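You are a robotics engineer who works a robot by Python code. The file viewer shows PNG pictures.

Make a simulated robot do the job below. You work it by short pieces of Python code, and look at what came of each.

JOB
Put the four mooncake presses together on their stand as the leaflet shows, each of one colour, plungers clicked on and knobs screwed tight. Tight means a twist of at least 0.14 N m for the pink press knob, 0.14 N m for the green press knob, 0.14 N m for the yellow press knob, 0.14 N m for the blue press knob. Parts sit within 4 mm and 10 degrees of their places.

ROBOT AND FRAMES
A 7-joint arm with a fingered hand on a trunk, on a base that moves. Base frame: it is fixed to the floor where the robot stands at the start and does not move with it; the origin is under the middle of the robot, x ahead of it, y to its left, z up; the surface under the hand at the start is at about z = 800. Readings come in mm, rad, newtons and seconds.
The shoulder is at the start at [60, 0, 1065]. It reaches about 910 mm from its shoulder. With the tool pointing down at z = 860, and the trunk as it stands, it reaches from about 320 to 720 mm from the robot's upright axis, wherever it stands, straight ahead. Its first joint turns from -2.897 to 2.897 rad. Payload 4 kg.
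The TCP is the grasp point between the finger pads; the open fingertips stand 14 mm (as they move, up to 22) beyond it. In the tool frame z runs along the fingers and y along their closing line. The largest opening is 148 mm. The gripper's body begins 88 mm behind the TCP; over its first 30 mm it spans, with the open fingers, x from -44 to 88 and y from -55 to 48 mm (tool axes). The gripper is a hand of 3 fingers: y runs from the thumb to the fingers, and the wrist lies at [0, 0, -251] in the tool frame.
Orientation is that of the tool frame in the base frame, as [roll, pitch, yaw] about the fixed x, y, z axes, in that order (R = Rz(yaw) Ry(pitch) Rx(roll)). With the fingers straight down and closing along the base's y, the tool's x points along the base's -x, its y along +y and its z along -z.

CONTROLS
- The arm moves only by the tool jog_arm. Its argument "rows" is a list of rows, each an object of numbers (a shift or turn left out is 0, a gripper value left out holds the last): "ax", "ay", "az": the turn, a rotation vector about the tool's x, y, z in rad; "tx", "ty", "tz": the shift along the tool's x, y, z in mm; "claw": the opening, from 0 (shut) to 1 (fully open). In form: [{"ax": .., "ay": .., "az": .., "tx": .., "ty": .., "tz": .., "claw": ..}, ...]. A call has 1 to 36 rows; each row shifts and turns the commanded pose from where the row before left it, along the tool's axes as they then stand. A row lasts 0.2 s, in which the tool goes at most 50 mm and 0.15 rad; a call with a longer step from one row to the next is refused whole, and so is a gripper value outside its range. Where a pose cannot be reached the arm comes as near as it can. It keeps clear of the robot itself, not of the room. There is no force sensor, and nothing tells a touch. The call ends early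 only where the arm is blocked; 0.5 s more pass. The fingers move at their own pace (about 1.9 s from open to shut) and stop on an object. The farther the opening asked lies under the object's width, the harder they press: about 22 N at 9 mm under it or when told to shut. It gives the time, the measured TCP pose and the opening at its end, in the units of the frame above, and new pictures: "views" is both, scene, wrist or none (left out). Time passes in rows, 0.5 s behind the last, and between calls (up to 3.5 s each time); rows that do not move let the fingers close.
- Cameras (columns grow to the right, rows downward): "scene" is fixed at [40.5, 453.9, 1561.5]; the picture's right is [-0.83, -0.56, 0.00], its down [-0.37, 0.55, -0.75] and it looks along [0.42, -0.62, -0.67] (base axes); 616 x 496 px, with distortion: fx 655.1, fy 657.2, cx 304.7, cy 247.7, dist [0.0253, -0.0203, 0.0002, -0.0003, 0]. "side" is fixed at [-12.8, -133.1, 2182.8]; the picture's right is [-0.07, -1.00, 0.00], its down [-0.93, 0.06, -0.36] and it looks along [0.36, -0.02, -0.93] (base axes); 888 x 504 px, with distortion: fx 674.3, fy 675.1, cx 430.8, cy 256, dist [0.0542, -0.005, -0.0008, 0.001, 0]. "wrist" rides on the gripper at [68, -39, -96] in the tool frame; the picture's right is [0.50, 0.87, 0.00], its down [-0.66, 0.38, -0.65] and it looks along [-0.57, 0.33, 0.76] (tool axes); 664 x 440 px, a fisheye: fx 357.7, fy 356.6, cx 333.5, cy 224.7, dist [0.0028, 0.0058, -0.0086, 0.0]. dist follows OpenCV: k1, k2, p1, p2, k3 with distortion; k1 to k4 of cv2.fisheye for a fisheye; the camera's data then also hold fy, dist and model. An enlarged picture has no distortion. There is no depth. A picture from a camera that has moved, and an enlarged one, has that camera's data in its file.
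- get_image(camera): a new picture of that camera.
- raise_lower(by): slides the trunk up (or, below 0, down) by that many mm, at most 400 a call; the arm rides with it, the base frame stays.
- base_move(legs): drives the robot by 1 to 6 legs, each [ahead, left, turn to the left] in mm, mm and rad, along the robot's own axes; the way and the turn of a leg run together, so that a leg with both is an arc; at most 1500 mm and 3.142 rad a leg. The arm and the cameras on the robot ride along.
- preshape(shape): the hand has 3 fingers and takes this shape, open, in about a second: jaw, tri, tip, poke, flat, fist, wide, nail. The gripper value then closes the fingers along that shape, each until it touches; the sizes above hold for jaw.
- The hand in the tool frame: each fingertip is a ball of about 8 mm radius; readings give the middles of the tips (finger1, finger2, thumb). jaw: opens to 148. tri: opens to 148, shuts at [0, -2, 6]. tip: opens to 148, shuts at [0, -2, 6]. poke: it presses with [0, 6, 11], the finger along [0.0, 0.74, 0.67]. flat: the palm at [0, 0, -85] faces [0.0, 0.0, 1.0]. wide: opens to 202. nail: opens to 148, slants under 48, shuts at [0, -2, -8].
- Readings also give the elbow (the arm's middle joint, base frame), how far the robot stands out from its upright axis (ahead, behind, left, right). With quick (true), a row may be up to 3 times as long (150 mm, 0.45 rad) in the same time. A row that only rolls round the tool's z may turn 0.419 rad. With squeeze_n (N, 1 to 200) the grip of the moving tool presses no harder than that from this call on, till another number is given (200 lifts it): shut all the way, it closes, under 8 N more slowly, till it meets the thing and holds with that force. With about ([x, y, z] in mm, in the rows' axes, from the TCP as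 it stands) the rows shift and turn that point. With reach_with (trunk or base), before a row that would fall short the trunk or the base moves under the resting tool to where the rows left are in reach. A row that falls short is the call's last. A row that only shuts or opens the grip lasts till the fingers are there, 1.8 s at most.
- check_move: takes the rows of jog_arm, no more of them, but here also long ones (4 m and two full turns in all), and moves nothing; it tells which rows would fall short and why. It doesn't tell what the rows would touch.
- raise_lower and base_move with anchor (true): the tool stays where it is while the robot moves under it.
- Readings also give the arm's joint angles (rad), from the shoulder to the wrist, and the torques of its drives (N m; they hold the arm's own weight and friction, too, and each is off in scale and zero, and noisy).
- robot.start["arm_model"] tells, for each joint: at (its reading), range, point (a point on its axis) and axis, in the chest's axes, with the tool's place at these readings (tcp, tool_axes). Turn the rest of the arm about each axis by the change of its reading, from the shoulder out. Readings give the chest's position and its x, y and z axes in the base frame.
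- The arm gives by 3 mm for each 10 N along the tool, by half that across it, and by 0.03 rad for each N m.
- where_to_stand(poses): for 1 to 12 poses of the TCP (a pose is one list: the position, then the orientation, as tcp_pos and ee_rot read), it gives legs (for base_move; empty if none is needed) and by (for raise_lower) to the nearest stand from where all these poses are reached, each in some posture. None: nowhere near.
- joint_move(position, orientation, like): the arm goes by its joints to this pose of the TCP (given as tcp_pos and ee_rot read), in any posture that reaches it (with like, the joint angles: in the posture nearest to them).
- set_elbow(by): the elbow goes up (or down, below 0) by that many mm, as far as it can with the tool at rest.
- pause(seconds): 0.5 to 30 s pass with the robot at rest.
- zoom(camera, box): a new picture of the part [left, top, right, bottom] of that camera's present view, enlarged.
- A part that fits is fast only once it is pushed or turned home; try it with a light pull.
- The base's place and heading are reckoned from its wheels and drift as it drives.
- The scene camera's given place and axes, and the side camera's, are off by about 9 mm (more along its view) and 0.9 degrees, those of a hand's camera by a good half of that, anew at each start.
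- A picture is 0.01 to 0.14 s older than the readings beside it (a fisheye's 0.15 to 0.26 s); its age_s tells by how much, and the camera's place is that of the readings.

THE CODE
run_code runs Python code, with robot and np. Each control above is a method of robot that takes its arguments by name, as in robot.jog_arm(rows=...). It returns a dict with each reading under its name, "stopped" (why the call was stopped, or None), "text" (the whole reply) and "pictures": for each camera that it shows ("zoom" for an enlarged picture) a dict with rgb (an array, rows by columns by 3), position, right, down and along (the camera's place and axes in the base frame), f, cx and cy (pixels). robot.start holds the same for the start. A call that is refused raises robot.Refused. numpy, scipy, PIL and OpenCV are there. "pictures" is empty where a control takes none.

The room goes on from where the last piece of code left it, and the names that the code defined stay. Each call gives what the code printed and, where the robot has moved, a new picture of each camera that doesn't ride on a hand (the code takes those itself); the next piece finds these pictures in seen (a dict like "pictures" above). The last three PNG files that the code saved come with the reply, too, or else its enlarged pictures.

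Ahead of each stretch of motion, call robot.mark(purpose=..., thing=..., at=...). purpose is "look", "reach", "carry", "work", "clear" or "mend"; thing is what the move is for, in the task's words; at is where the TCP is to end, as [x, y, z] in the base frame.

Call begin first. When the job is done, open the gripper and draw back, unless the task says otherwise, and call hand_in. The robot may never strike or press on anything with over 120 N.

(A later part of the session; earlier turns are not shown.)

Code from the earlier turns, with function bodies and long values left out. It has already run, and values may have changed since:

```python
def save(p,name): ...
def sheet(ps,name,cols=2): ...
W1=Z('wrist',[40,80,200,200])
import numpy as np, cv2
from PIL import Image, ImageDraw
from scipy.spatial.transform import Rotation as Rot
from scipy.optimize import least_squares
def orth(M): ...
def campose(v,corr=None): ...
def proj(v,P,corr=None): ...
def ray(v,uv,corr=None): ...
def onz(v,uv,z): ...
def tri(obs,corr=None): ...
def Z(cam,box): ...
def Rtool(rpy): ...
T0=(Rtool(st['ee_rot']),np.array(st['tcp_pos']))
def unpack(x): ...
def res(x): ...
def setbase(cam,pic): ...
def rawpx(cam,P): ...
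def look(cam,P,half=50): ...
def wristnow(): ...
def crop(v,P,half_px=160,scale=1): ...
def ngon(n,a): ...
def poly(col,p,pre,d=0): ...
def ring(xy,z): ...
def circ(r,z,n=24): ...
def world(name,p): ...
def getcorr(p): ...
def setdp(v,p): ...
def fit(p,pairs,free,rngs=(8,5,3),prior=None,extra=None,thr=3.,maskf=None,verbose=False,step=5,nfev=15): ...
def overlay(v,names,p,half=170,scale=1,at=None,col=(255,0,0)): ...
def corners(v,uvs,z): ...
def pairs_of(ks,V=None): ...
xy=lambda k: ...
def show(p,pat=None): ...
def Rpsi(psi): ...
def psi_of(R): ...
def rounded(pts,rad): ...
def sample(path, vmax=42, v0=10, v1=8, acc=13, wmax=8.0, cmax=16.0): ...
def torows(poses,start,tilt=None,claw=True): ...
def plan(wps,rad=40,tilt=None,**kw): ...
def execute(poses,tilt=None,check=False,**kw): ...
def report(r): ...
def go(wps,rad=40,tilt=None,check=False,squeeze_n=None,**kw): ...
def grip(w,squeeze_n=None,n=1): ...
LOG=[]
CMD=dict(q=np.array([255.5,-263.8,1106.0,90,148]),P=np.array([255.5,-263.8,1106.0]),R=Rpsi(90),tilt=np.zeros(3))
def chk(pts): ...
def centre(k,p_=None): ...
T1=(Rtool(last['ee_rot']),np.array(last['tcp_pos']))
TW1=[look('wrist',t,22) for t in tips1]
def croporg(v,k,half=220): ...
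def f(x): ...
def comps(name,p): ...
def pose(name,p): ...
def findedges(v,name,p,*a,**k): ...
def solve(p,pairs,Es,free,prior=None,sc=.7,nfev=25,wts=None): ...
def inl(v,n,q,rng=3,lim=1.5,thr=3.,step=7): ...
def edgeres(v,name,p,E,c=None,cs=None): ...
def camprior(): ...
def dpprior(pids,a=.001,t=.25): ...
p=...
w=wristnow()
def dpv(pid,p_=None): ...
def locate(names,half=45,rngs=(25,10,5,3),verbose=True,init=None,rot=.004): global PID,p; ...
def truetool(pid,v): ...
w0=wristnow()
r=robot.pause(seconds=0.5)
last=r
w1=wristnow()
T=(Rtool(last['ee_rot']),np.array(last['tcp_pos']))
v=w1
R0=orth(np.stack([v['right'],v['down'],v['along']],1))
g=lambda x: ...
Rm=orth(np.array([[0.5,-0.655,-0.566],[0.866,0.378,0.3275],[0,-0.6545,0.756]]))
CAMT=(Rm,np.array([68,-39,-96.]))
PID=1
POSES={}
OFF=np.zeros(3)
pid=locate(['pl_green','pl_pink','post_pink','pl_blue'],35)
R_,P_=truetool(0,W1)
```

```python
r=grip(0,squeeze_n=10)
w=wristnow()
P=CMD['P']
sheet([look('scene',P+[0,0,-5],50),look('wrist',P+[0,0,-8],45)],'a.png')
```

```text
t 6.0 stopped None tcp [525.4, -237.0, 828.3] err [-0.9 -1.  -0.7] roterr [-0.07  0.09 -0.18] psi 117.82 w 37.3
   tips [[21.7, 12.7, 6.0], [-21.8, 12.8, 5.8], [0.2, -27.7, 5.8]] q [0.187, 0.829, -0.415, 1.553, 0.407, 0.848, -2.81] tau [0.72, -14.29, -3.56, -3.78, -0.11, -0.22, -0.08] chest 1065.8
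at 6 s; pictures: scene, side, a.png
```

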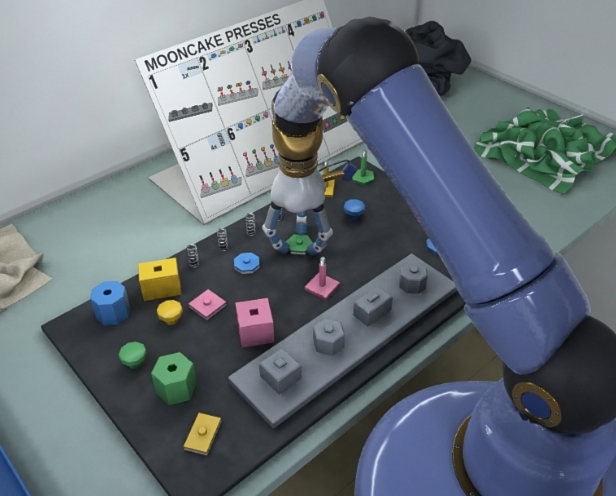

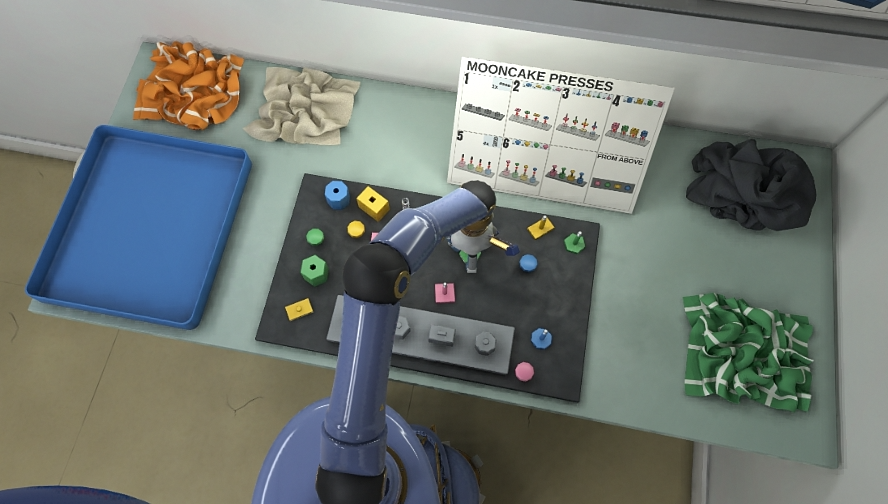

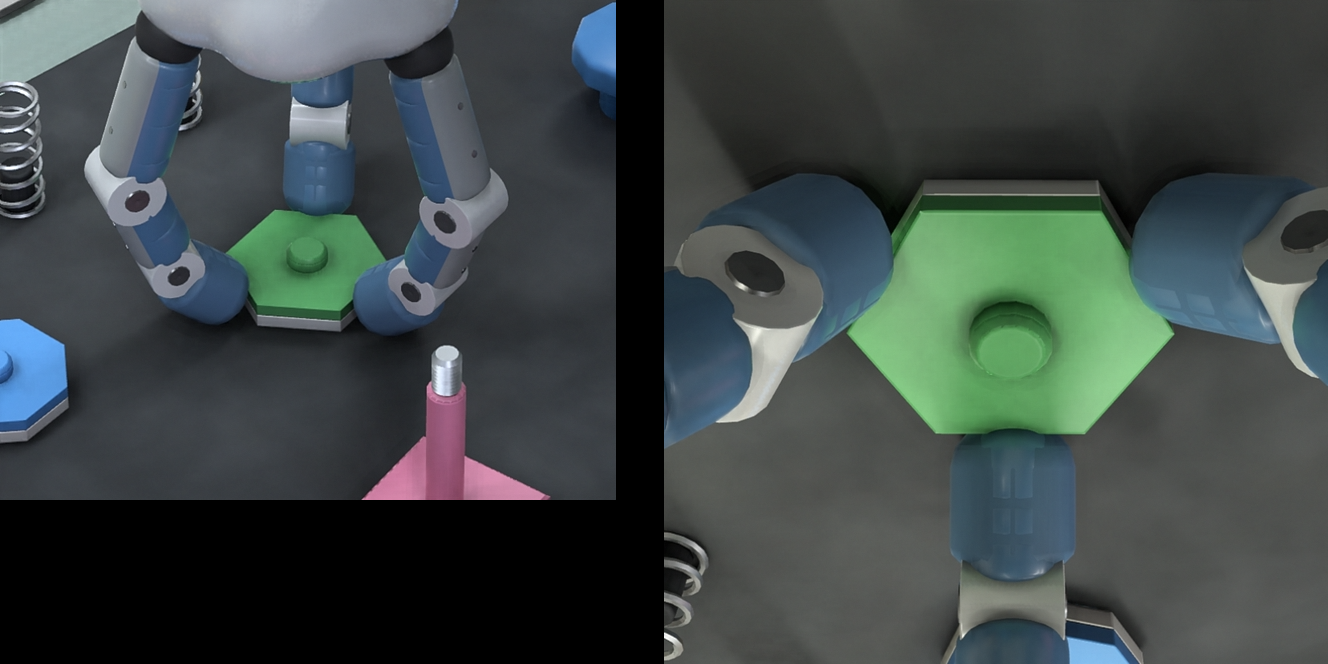

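```python
def go(wps,rad=40,tilt=None,check=False,squeeze_n=None,hold=1,**kw):
    ex={} if squeeze_n is None else dict(squeeze_n=squeeze_n)
    ps=plan(wps,rad,**kw); n=len(ps)
    ps=np.r_[ps,np.repeat(ps[-1:],hold,0)]
    return execute(ps,tilt=tilt,check=check,n=n,**ex)
def execute(poses,tilt=None,check=False,n=None,**kw):
    poses=np.array(poses,float); n=n or len(poses)
    t1=CMD['tilt'] if tilt is None else np.array(tilt,float)
    tl=[CMD['tilt']+(t1-CMD['tilt'])*min(1,(k+1)/n) for k in range(len(poses))]
    rows,end=torows(poses,(CMD['P'],CMD['R']),tl)
    if check: return robot.check_move(rows=rows)['text']
    r=robot.jog_arm(rows=rows,**kw)
    CMD.update(q=poses[-1].copy(),P=end[0],R=end[1],tilt=t1); LOG.append((dict(CMD),r)); globals()['last']=r
    report(r); return r
def postxy(c_): return pose('post_'+c_,p)[1][:2]
OFF=np.array([1.3,2.3,-1.5])
g_=postxy('green')-OFF[:2]; c0=CMD['q']
robot.mark(purpose='carry',thing='green stamp plate',at=[g_[0],g_[1],871.5])
r=go([(c0[0],c0[1],918),(g_[0],g_[1],918,105.7),(g_[0],g_[1],886)],35,v0=8)
w=wristnow()
P=CMD['P']
sheet([look('scene',P+[0,0,-20],50),look('wrist',P+[0,0,-20],45),w,look('side',P+[0,0,-20],50)],'a.png')
```

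```text
t 8.7 stopped None tcp [363.3, -74.1, 885.8] err [ 0.5  1.7 -0.2] roterr [ 0.03  0.01 -0.08] psi 105.62 w 33.1
   tips [[17.6, 10.1, 4.1], [-17.4, 10.5, 3.9], [-0.5, -23.4, 5.1]] q [-0.241, 0.232, -0.52, 2.358, 0.209, 0.592, -2.288] tau [1.01, -7.36, -1.04, -3.52, 0.0, -0.09, -0.12] chest 1065.4
at 9 s; pictures: scene, side, a.png
```

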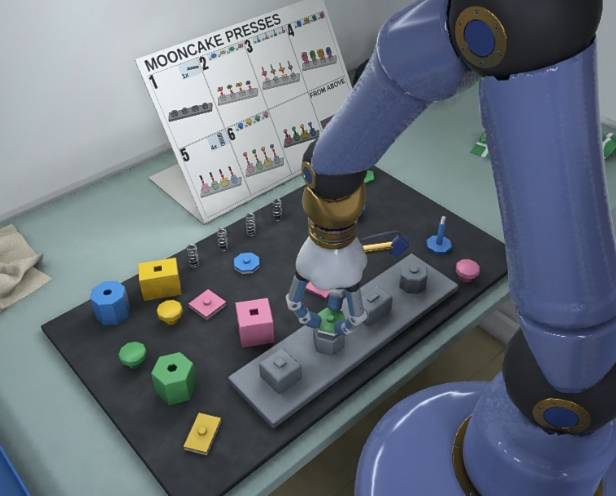

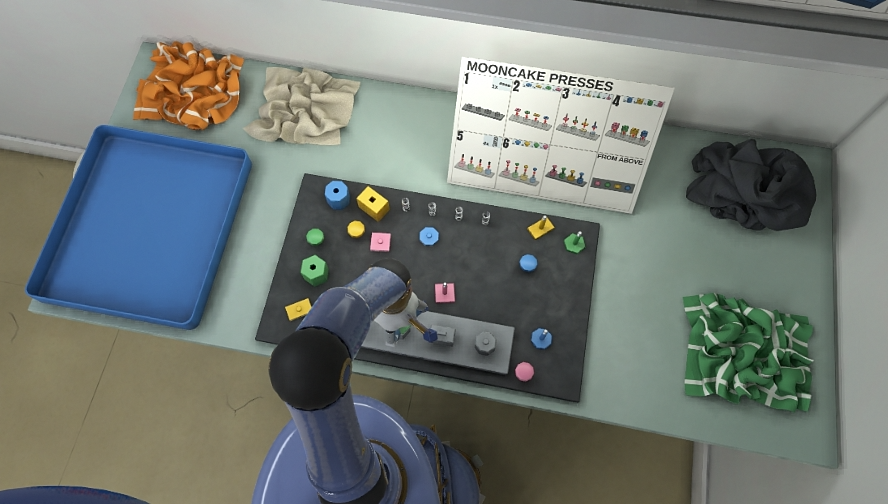

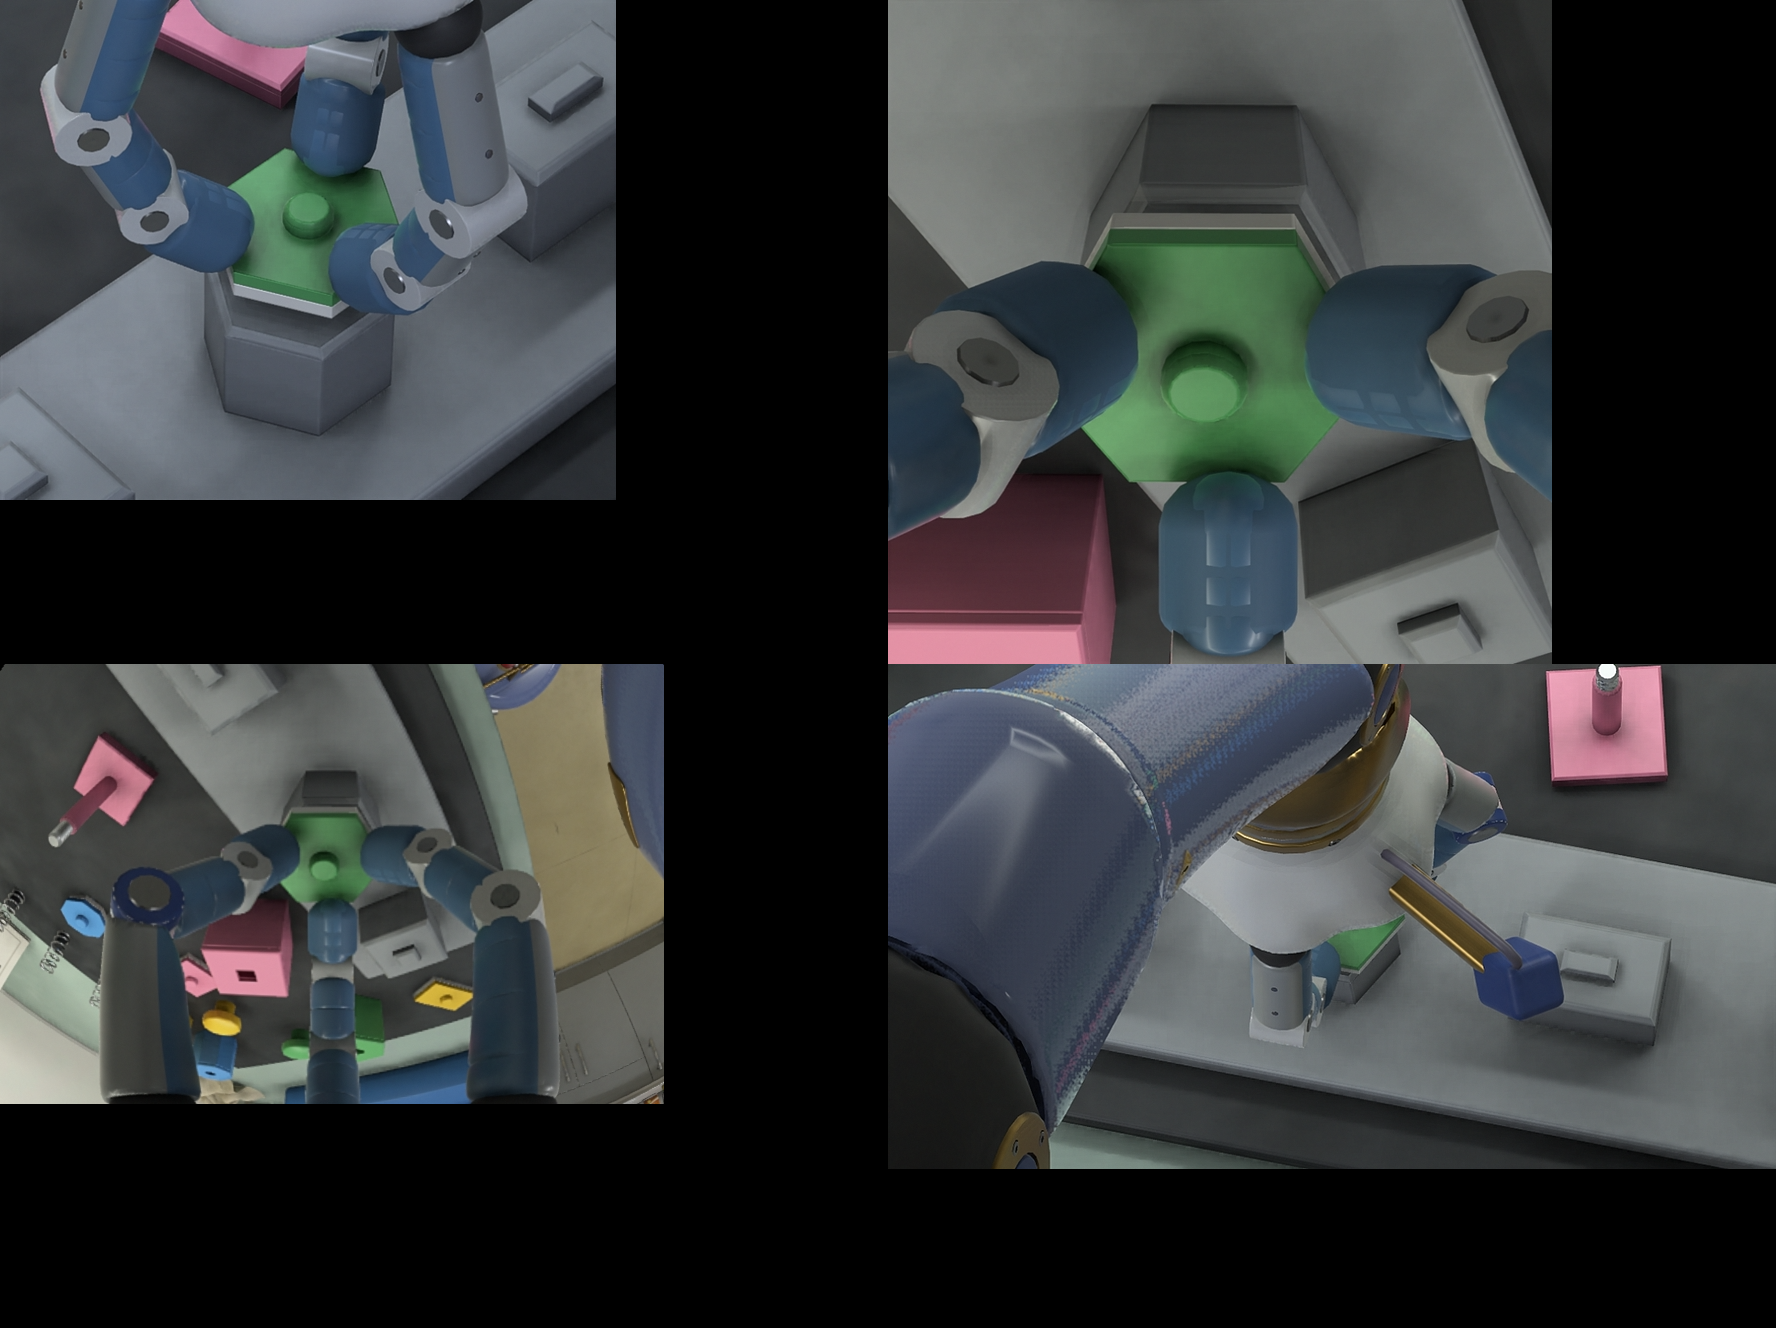

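```python
def colmask(col):
    # keep only edge points whose inner side has the part's colour
    def m(v,q,n):
        x=np.asarray(v['rgb'])[int(round(q[1]-4*n[1])),int(round(q[0]-4*n[0]))].astype(float); return True
    return m
pid=locate(['post_green','post_yellow','plg_pink','body_pink','post_pink'],40)
vw=look('wrist',P+[0,0,-18],40); vw['pid']=pid; vs=look('scene',P+[0,0,-20],50)
k='pl_green'
def pnp(k,obs,init):
    """obs: (view, local point, pixel)"""
    ks=[k+s for s in ('.x','.y','.dz','.rx','.ry','.yaw')]
    def f(x):
        q=dict(p); q.update(zip(ks,x)); R,t=pose(k,q); r=[]
        for v,X,uv in obs: setdp(v,q); r+=list(proj(v,R@X+t,getcorr(q))-uv)
        return np.array(r)
    s=least_squares(f,init); p.update(zip(ks,s.x)); return s
p.update({k+'.x':364,k+'.y':-73.5,k+'.dz':53,k+'.yaw':-14.5,k+'.rx':0,k+'.ry':0})
ks=[k+s for s in ('.x','.y','.dz','.rx','.ry','.yaw')]
p=fit(p,[(vw,k),(vs,k)],ks,rngs=(25,12,6,3),verbose=True)
show(p,[k]); print(postxy('green'))
sheet([overlay(vw,[k,'post_green'],p,320),overlay(vs,[k,'post_green'],p,213,1.5)],'a.png')
```

```text
[('post_green', 'wrist', 207, 76, 1.35), ('post_yellow', 'wrist', 507, 395, 0.28), ('plg_pink', 'wrist', 218, 209, 0.47), ('body_pink', 'wrist', 290, 285, 0.14), ('post_pink', 'wrist', 378, 275, 0.37)]
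pid 3 true [364.13 -73.   886.48] true-read [0.83 1.1  0.68] true-cmd [1.35 2.81 0.48] rot true-cmd [-0.03 -0.1  -0.04]
[('pl_green', 'wrist', 196, 139, 0.61), ('pl_green', 'scene', 73, 51, 0.37)]
{'pl_green.x': 363.49, 'pl_green.y': -76.32, 'pl_green.yaw': -16.44, 'pl_green.dz': 53.5, 'pl_green.rx': -4.07, 'pl_green.ry': -2.8}
[364.08319417 -73.51082605]
at 9 s; pictures: a.png
```

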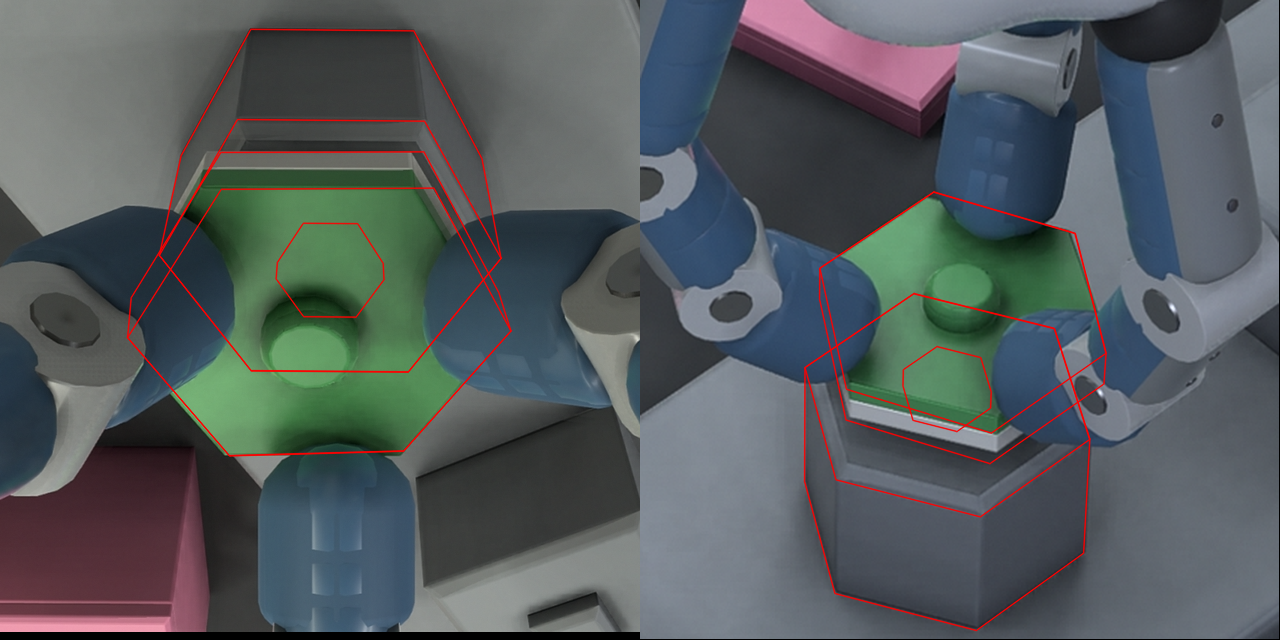

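```python
ow=(proj(vw,centre(k),getcorr(p))-320).astype(int); os_=(proj(vs,centre(k),getcorr(p))-213).astype(int)
_comps1=comps
def comps(name,p):
    c=_comps1(name,p)
    if name.startswith('pl_'):
        h=p['h_pl']; c=c+[(np.r_[circ(p['r_peg'],h),circ(p['r_peg'],h+p['h_peg']-1.2),circ(p['r_peg']-1.2,h+p['h_peg'])],'f'),(circ(p['r_peg']-1.2,h+p['h_peg']),'f')]
    return c
p.update(r_peg=5.6,h_peg=5.3)
q=dict(p); q.update({'pl_green.x':526.59,'pl_green.y':-234.23,'pl_green.yaw':-2.27,'pl_green.dz':0,'pl_green.rx':0,'pl_green.ry':0})
prs=[x for x in POSES[2]['prs'] if x[1] in('pl_green','pl_pink')]+pairs_of(['pl_pink','pl_blue'])
q=fit(q,prs,['r_peg','h_peg'],rngs=(6,3),verbose=True); print(q['r_peg'],q['h_peg']); p['r_peg'],p['h_peg']=q['r_peg'],q['h_peg']
a_=overlay(prs[0][0],'pl_green',q,200,1.6)
loc=comps(k,p); top=loc[1][0]; bot=ring(top[:,:2],0); R_,t_=pose(k,p)
def near(v,L,uv): U=proj(v,L@R_.T+t_,getcorr(p)); return (v,L[np.argmin(np.linalg.norm(U-uv,axis=1))],uv)
obs=[near(vw,top,ow+u) for u in [(200,186),(416,188),(224,455),(404,453)]]+[near(vw,bot,ow+u) for u in [(207,152),(412,153)]]+[(vw,np.array([0,0,p['h_pl']+p['h_peg']]),ow+(310,353))]
obs+=[near(vs,top,os_+np.array(u)/1.5) for u in [(293,192),(432,232),(357,416)]]+[near(vs,bot,os_+np.array(u)/1.5) for u in [(357,452),(210,418)]]+[(vs,np.array([0,0,p['h_pl']+p['h_peg']]),os_+np.array((323,288))/1.5)]
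s=pnp(k,obs,[p[x] for x in ks]); print(s.x,s.fun.round(1))
p=fit(p,[(vw,k),(vs,k)],ks,rngs=(5,3),verbose=True)
show(p,[k]); print(postxy('green'))
sheet([overlay(vw,[k],p,320),overlay(vs,[k],p,213,1.5),a_],'a.png',3)
```

```text
[('pl_green', 'wrist', 514, 446, 0.23), ('pl_pink', 'wrist', 381, 360, 0.23), ('pl_pink', 'scene', 262, 259, 0.33), ('pl_pink', 'side', 198, 187, 0.13), ('pl_pink', 'wrist', 255, 230, 0.51), ('pl_blue', 'scene', 189, 187, 0.18), ('pl_blue', 'side', 168, 162, 0.19), ('pl_blue', 'wrist', 218, 208, 0.3)]
5.9534694223395235 4.276831139841243
[ 3.63819157e+02 -7.68601628e+01  5.36780912e+01 -4.78234613e-01
  2.61141834e-02 -1.40952184e+01] [ 2.1  0.4 -0.  -1.6  2.  -1.4 -2.7  0.4  1.1 -1.6  0.1 -2.6  1.1  2.1
 -4.3  0.7 -1.6 -3.5 -0.2  0.4 -0.9 -0.9 -0.3 -2.2 -1.  -2.3]
[('pl_green', 'wrist', 286, 200, 0.51), ('pl_green', 'scene', 150, 71, 1.15)]
{'pl_green.x': 364.03, 'pl_green.y': -76.79, 'pl_green.yaw': -14.19, 'pl_green.dz': 53.69, 'pl_green.rx': -0.01, 'pl_green.ry': -0.08}
[364.08319417 -73.51082605]
at 9 s; pictures: a.png
```

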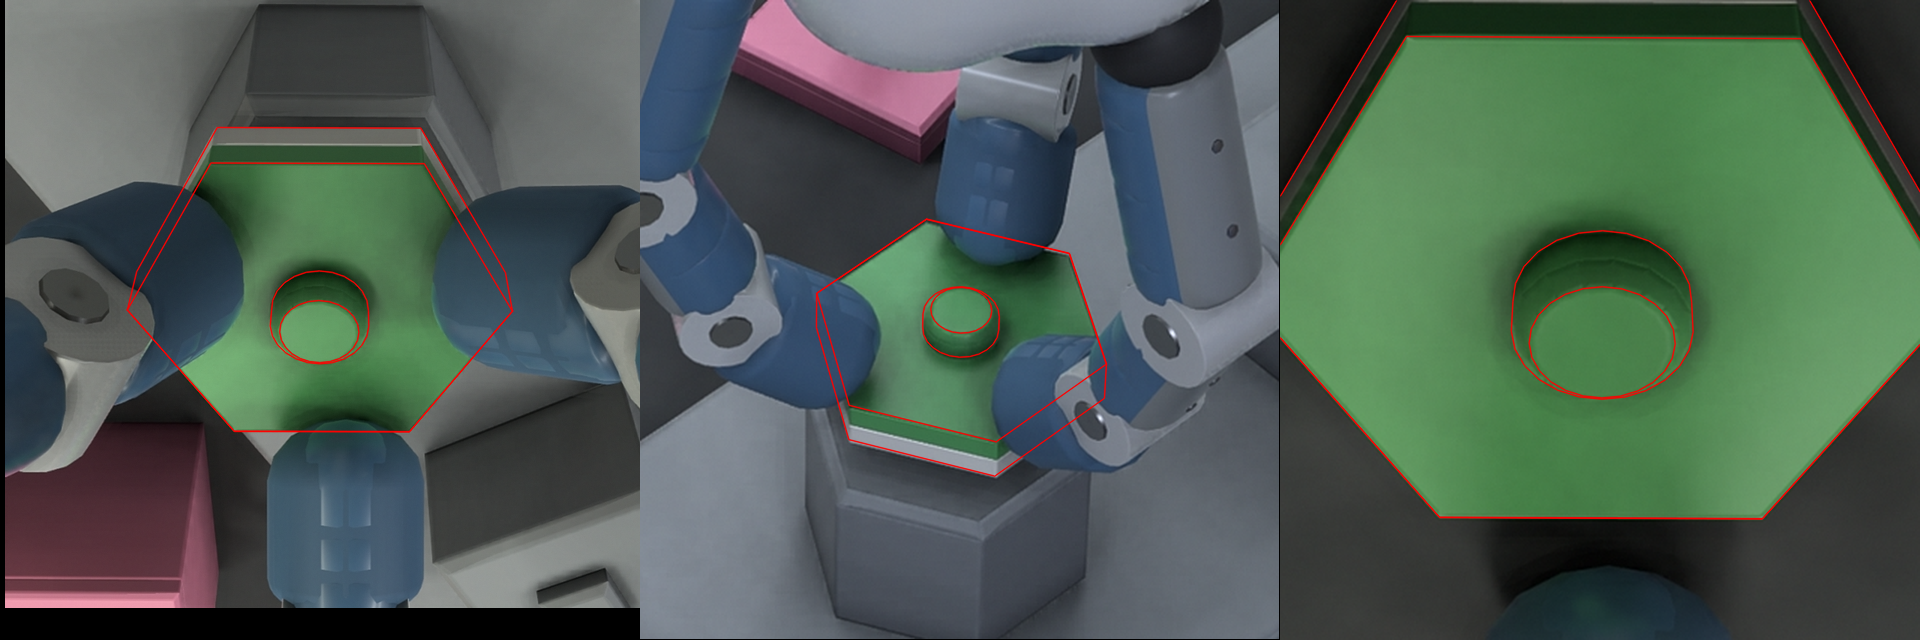

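```python
Rt,Pt=POSES[pid]['true']; tp=np.array(last['fingertips'])@Rt.T+Pt; print(tp, p['zmat']+p[k+'.dz']+p['h_pl'])
def balls(v,tp,sc=2):
    im=cv2.resize(np.array(v['rgb']),None,fx=sc,fy=sc,interpolation=cv2.INTER_CUBIC); setdp(v,p); c=getcorr(p)
    for q in tp:
        R_,c_=campose(v,c); u=proj(v,q,c)*sc; rad=8*v['f']/((q-c_)@R_[:,2])*sc; cv2.circle(im,tuple(int(x) for x in u),int(rad),(255,0,0),1); cv2.circle(im,tuple(int(x) for x in u),2,(255,0,0),-1)
    return im
save({'rgb':balls(vs,tp)},'a.png'); save({'rgb':balls(vw,tp,1.5)},'b.png')
```

```text
[[344.46779595 -68.02893164 882.34370848]
 [378.05943855 -58.19338184 882.59571503]
 [370.94245609 -95.39808666 881.40470707]] 875.5266823178856
at 9 s; pictures: a.png, b.png
```

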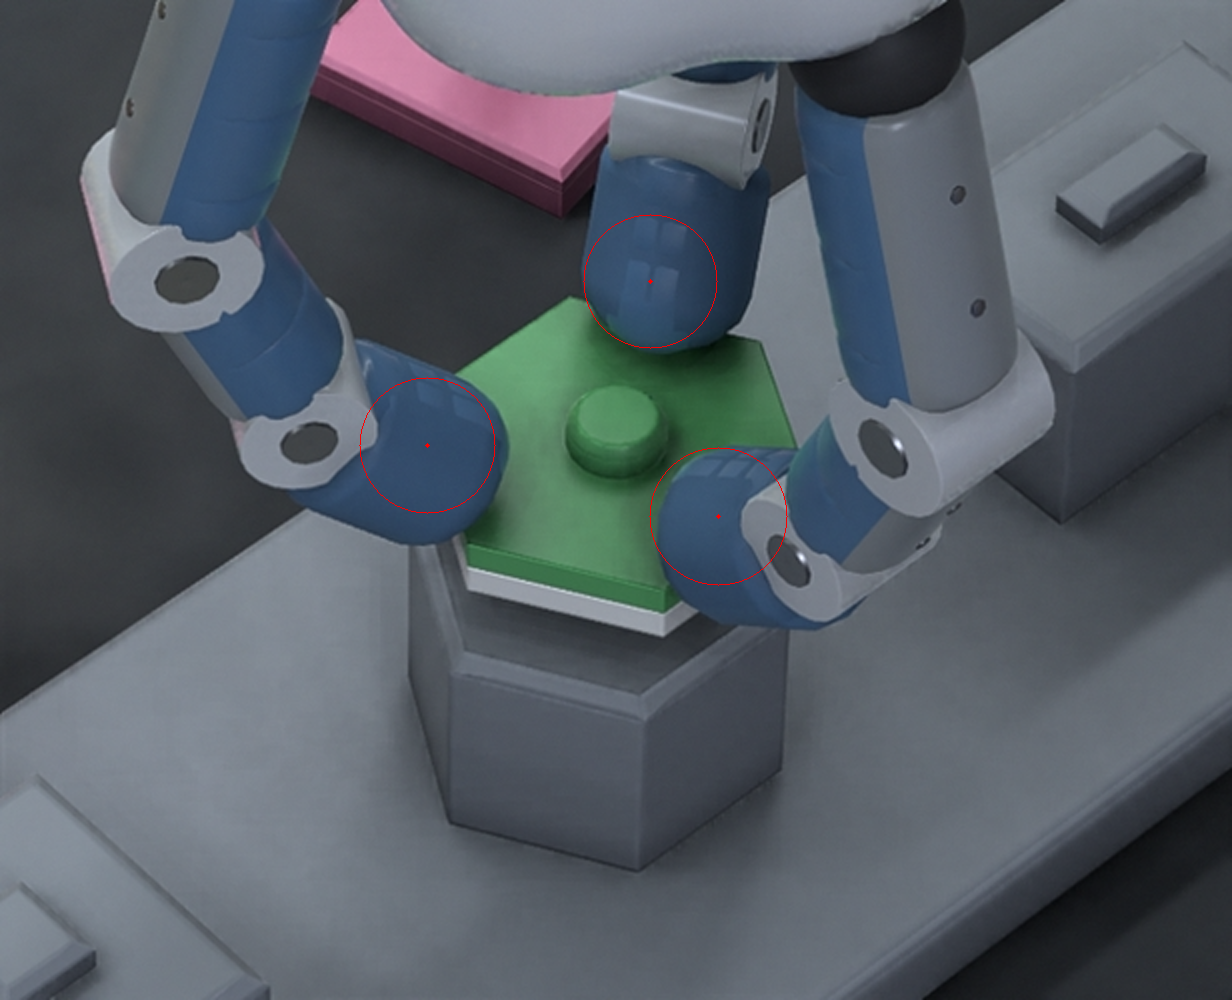

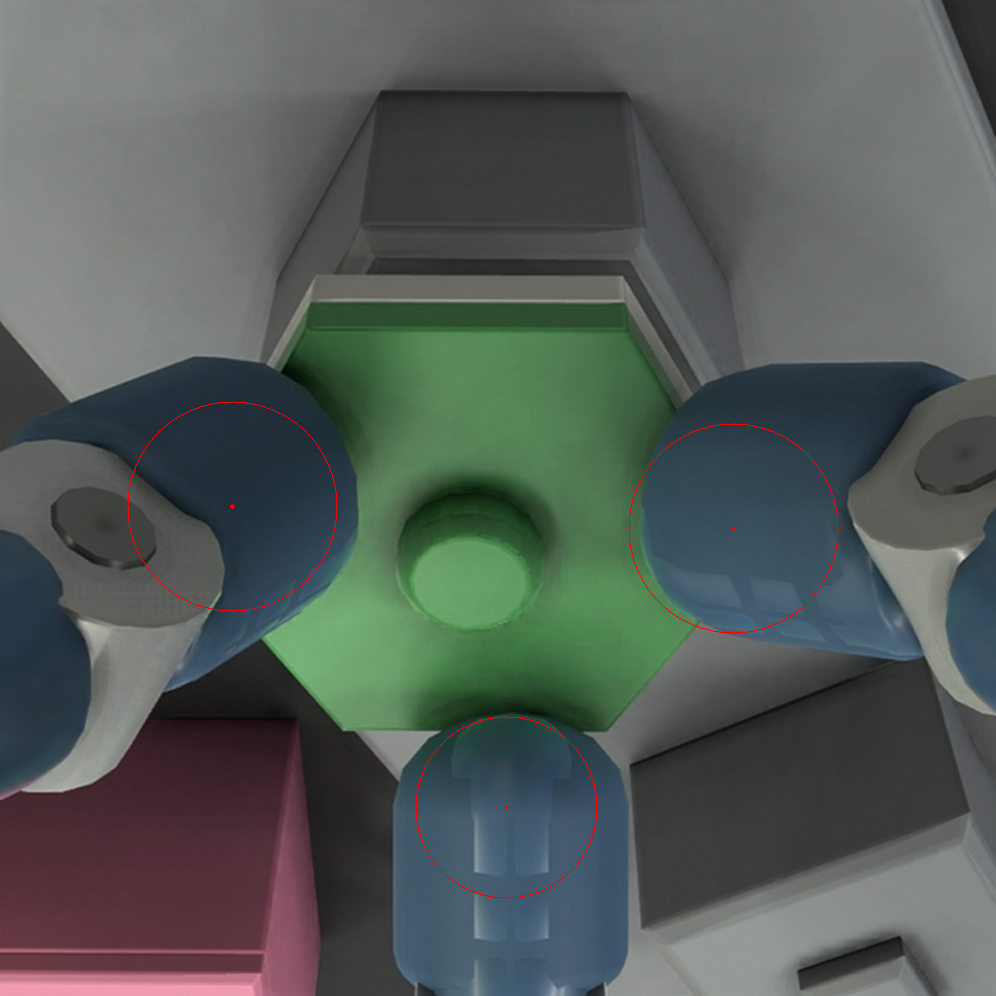

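```python
def pk(k): return [k+s for s in ('.x','.y','.dz','.rx','.ry','.yaw')]
def setpose(k,R,t):
    yaw=np.degrees(np.arctan2(R[1,0]-R[0,1],R[0,0]+R[1,1])); rv=np.degrees(Rot.from_matrix(R@Rot.from_euler('z',-yaw,degrees=True).as_matrix()).as_rotvec())
    p.update(zip(pk(k),[t[0],t[1],t[2]-p['zmat'],rv[0],rv[1],yaw]))
INH={}
def remember(k,pid):
    Rt,Pt=POSES[pid]['true']; R,t=pose(k,p); INH[k]=(Rt.T@R,Rt.T@(t-Pt)); print('in hand',INH[k][1].round(2))
def predict(k,pid):
    Rt,Pt=POSES[pid]['true']; setpose(k,Rt@INH[k][0],Rt@INH[k][1]+Pt)
def measure(k,pid,half=40,rngs=(10,5,3),side=False,free=None,pred=True,others=(),prior=None,img='a.png'):
    global p,MV
    if pred: predict(k,pid)
    c=centre(k); vw=look('wrist',c,half); vw['pid']=pid; vs=look('scene',c,50); MV=[vw,vs]+([look('side',c,50)] if side else [])
    p=fit(p,[(v,k) for v in MV],free or pk(k),rngs=rngs,verbose=True,prior=prior)
    print(k,[round(p[x],2) for x in pk(k)],'bottom z',round(p['zmat']+p[k+'.dz'],2))
    if img: sheet([overlay(vw,[k,*others],p,320)]+[overlay(v,[k,*others],p,213,1.5) for v in MV[1:]],img,3 if side else 2)
remember(k,pid)
d=postxy('green')-[p[k+'.x'],p[k+'.y']]; c0=CMD['q']
r=go([(c0[0]+d[0],c0[1]+d[1],c0[2]-3.5,c0[3]-0.3)],vmax=4,v0=3,v1=3)
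pid=locate(['post_yellow','plg_pink','body_pink','post_pink'],40,rngs=(20,8,3))
measure(k,pid); remember(k,pid); print(postxy('green'))
```

```text
in hand [ 1.16 -3.6  19.04]
t 9.5 stopped None tcp [363.5, -70.9, 881.4] err [ 0.7  1.6 -1.1] roterr [ 0.09  0.02 -0.18] psi 105.22 w 33.1
   tips [[17.6, 10.1, 4.1], [-17.4, 10.5, 3.9], [-0.5, -23.4, 5.1]] q [-0.243, 0.243, -0.513, 2.363, 0.22, 0.578, -2.281] tau [0.31, -7.72, -1.62, -3.04, 0.02, -0.2, -0.07] chest 1065.4
[('plg_pink', 'wrist', 240, 216, 0.39), ('body_pink', 'wrist', 280, 278, 0.24), ('post_pink', 'wrist', 340, 241, 0.26)]
pid 4 true [363.6  -71.06 882.1 ] true-read [ 0.1  -0.16  0.7 ] true-cmd [ 0.76  1.47 -0.4 ] rot true-cmd [-0.05 -0.08  0.38]
[('pl_green', 'wrist', 273, 155, 0.76), ('pl_green', 'scene', 161, 136, 0.38)]
pl_green [np.float64(363.66), np.float64(-74.36), np.float64(48.86), np.float64(0.28), np.float64(0.44), np.float64(-13.84)] bottom z 862.61
in hand [ 0.86 -3.16 19.49]
[364.08319417 -73.51082605]
at 9 s; pictures: scene, side, a.png
```

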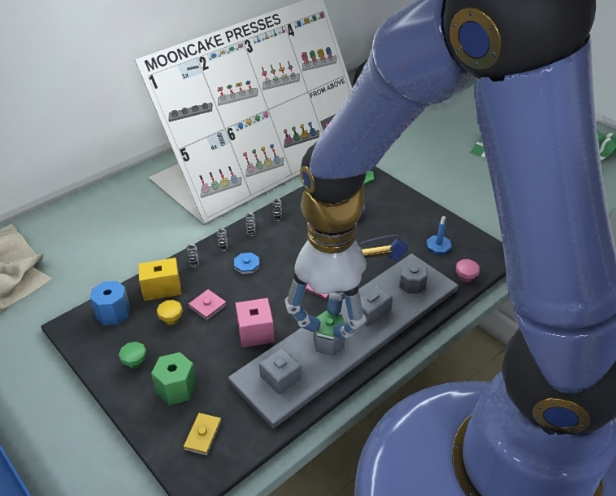

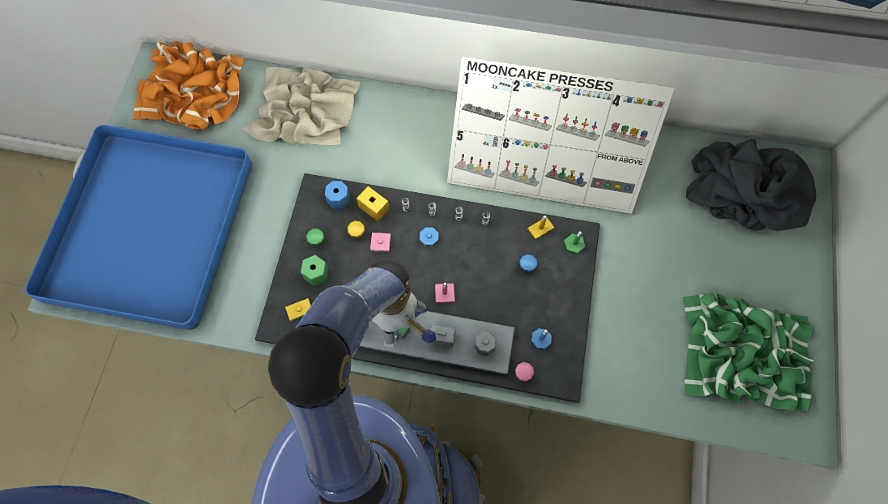

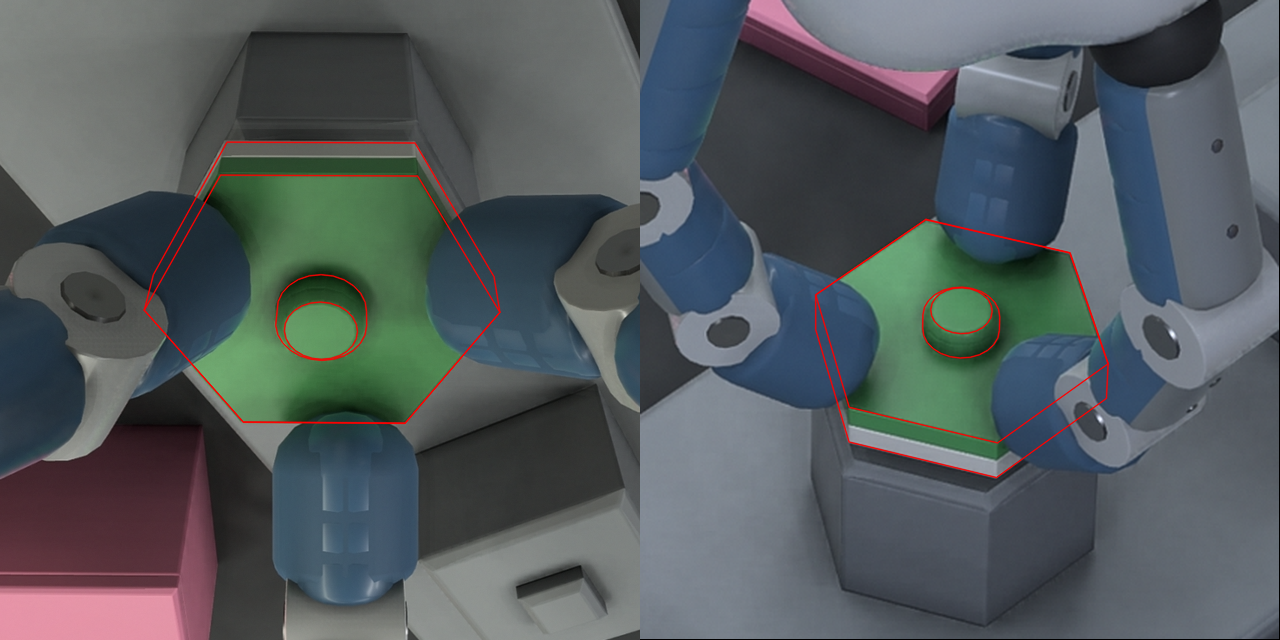

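```python
c0=CMD['q']
r=go([(c0[0]+.3,c0[1]+.7,c0[2]-1.5),(c0[0]+.3,c0[1]+.7,c0[2]-7.0)],rad=1,vmax=3,v0=2,v1=2)
pid=locate(['post_green','plg_pink','body_pink','post_pink'],40,rngs=(20,8,3))
measure(k,pid); remember(k,pid); print(postxy('green'),p['zmat']+p['h_base']+p['h_post'])
```

```text
t 10.7 stopped None tcp [363.4, -71.0, 876.7] err [0.3 0.8 1.2] roterr [-0.03 -0.25 -0.24] psi 105.16 w 33.2
   tips [[17.6, 10.1, 4.1], [-17.4, 10.5, 3.9], [0.2, -21.6, 4.9]] q [-0.234, 0.255, -0.504, 2.367, 0.236, 0.56, -2.293] tau [0.38, -6.44, -1.02, -2.42, -0.04, -0.24, -0.04] chest 1065.5
[('post_green', 'wrist', 174, 149, 0.21), ('plg_pink', 'wrist', 257, 206, 0.45), ('body_pink', 'wrist', 286, 254, 0.41), ('post_pink', 'wrist', 365, 287, 0.22)]
pid 5 true [363.94 -69.83 876.45] true-read [ 0.54  1.17 -0.25] true-cmd [0.8  2.   0.95] rot true-cmd [-0.17 -0.25 -0.23]
[('pl_green', 'wrist', 275, 245, 0.37), ('pl_green', 'scene', 159, 114, 0.53)]
pl_green [np.float64(363.55), np.float64(-73.92), np.float64(44.4), np.float64(-0.29), np.float64(0.56), np.float64(-14.41)] bottom z 858.15
in hand [ 1.51 -3.77 18.31]
[364.08319417 -73.51082605] 856.2371270658649
at 11 s; pictures: scene, side, a.png
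```

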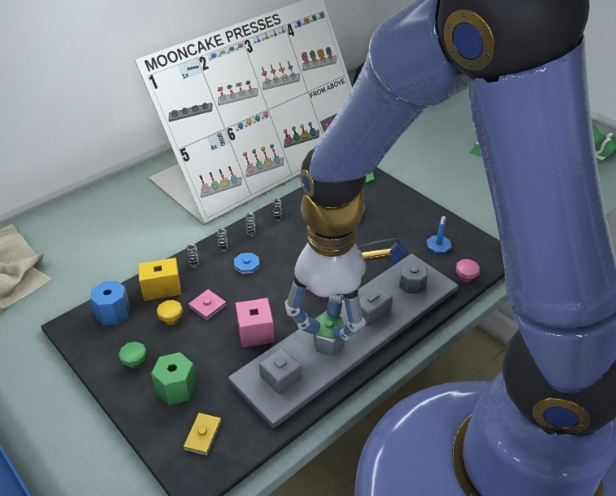

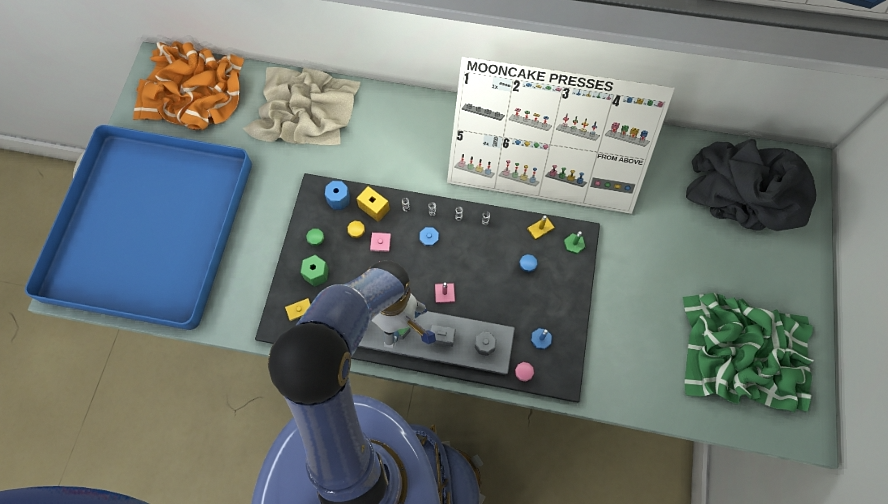

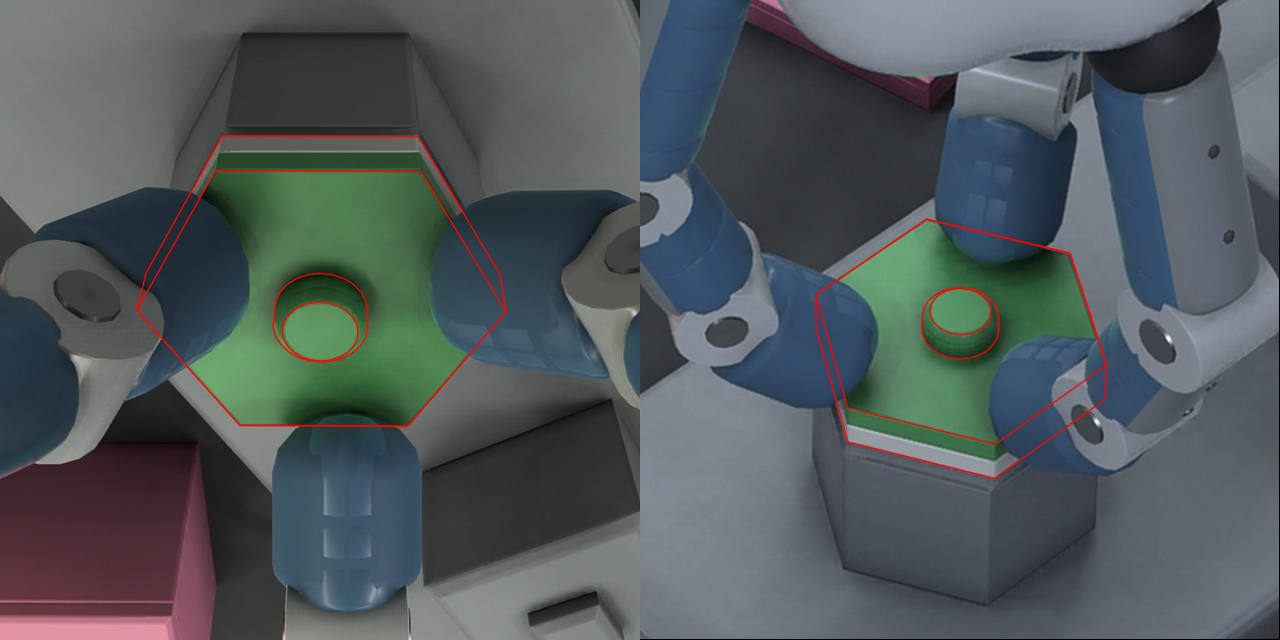

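```python
v1=[v for v,n in POSES[2]['prs'] if n=='post_pink'][0]
v2=[v for v,n in POSES[3]['prs'] if n=='post_yellow'][0]
v3=[v for v,n in POSES[5]['prs'] if n=='post_pink'][0]
c_=pose('post_green',p)[1]+[0,0,30]
va=look('scene',c_,30); vb=look('wrist',c_+[-12,-12,0],15); vb['pid']=pid
def ov(v,n,half,sc,at): return overlay(v,n,p,half,sc,at=at)
sheet([ov(v1,'post_pink',200,1.6,pose('post_pink',p)[1]+[0,0,30]),ov(v2,'post_yellow',200,1.6,pose('post_yellow',p)[1]+[0,0,30]),ov(v3,'post_pink',200,1.6,pose('post_pink',p)[1]+[0,0,30]),np.asarray(Image.fromarray(va['rgb'][130:450,150:470]).resize((640,640),Image.LANCZOS)),vb['rgb'][:640,:640]],'a.png',3)
```

```text
at 11 s; pictures: a.png
```

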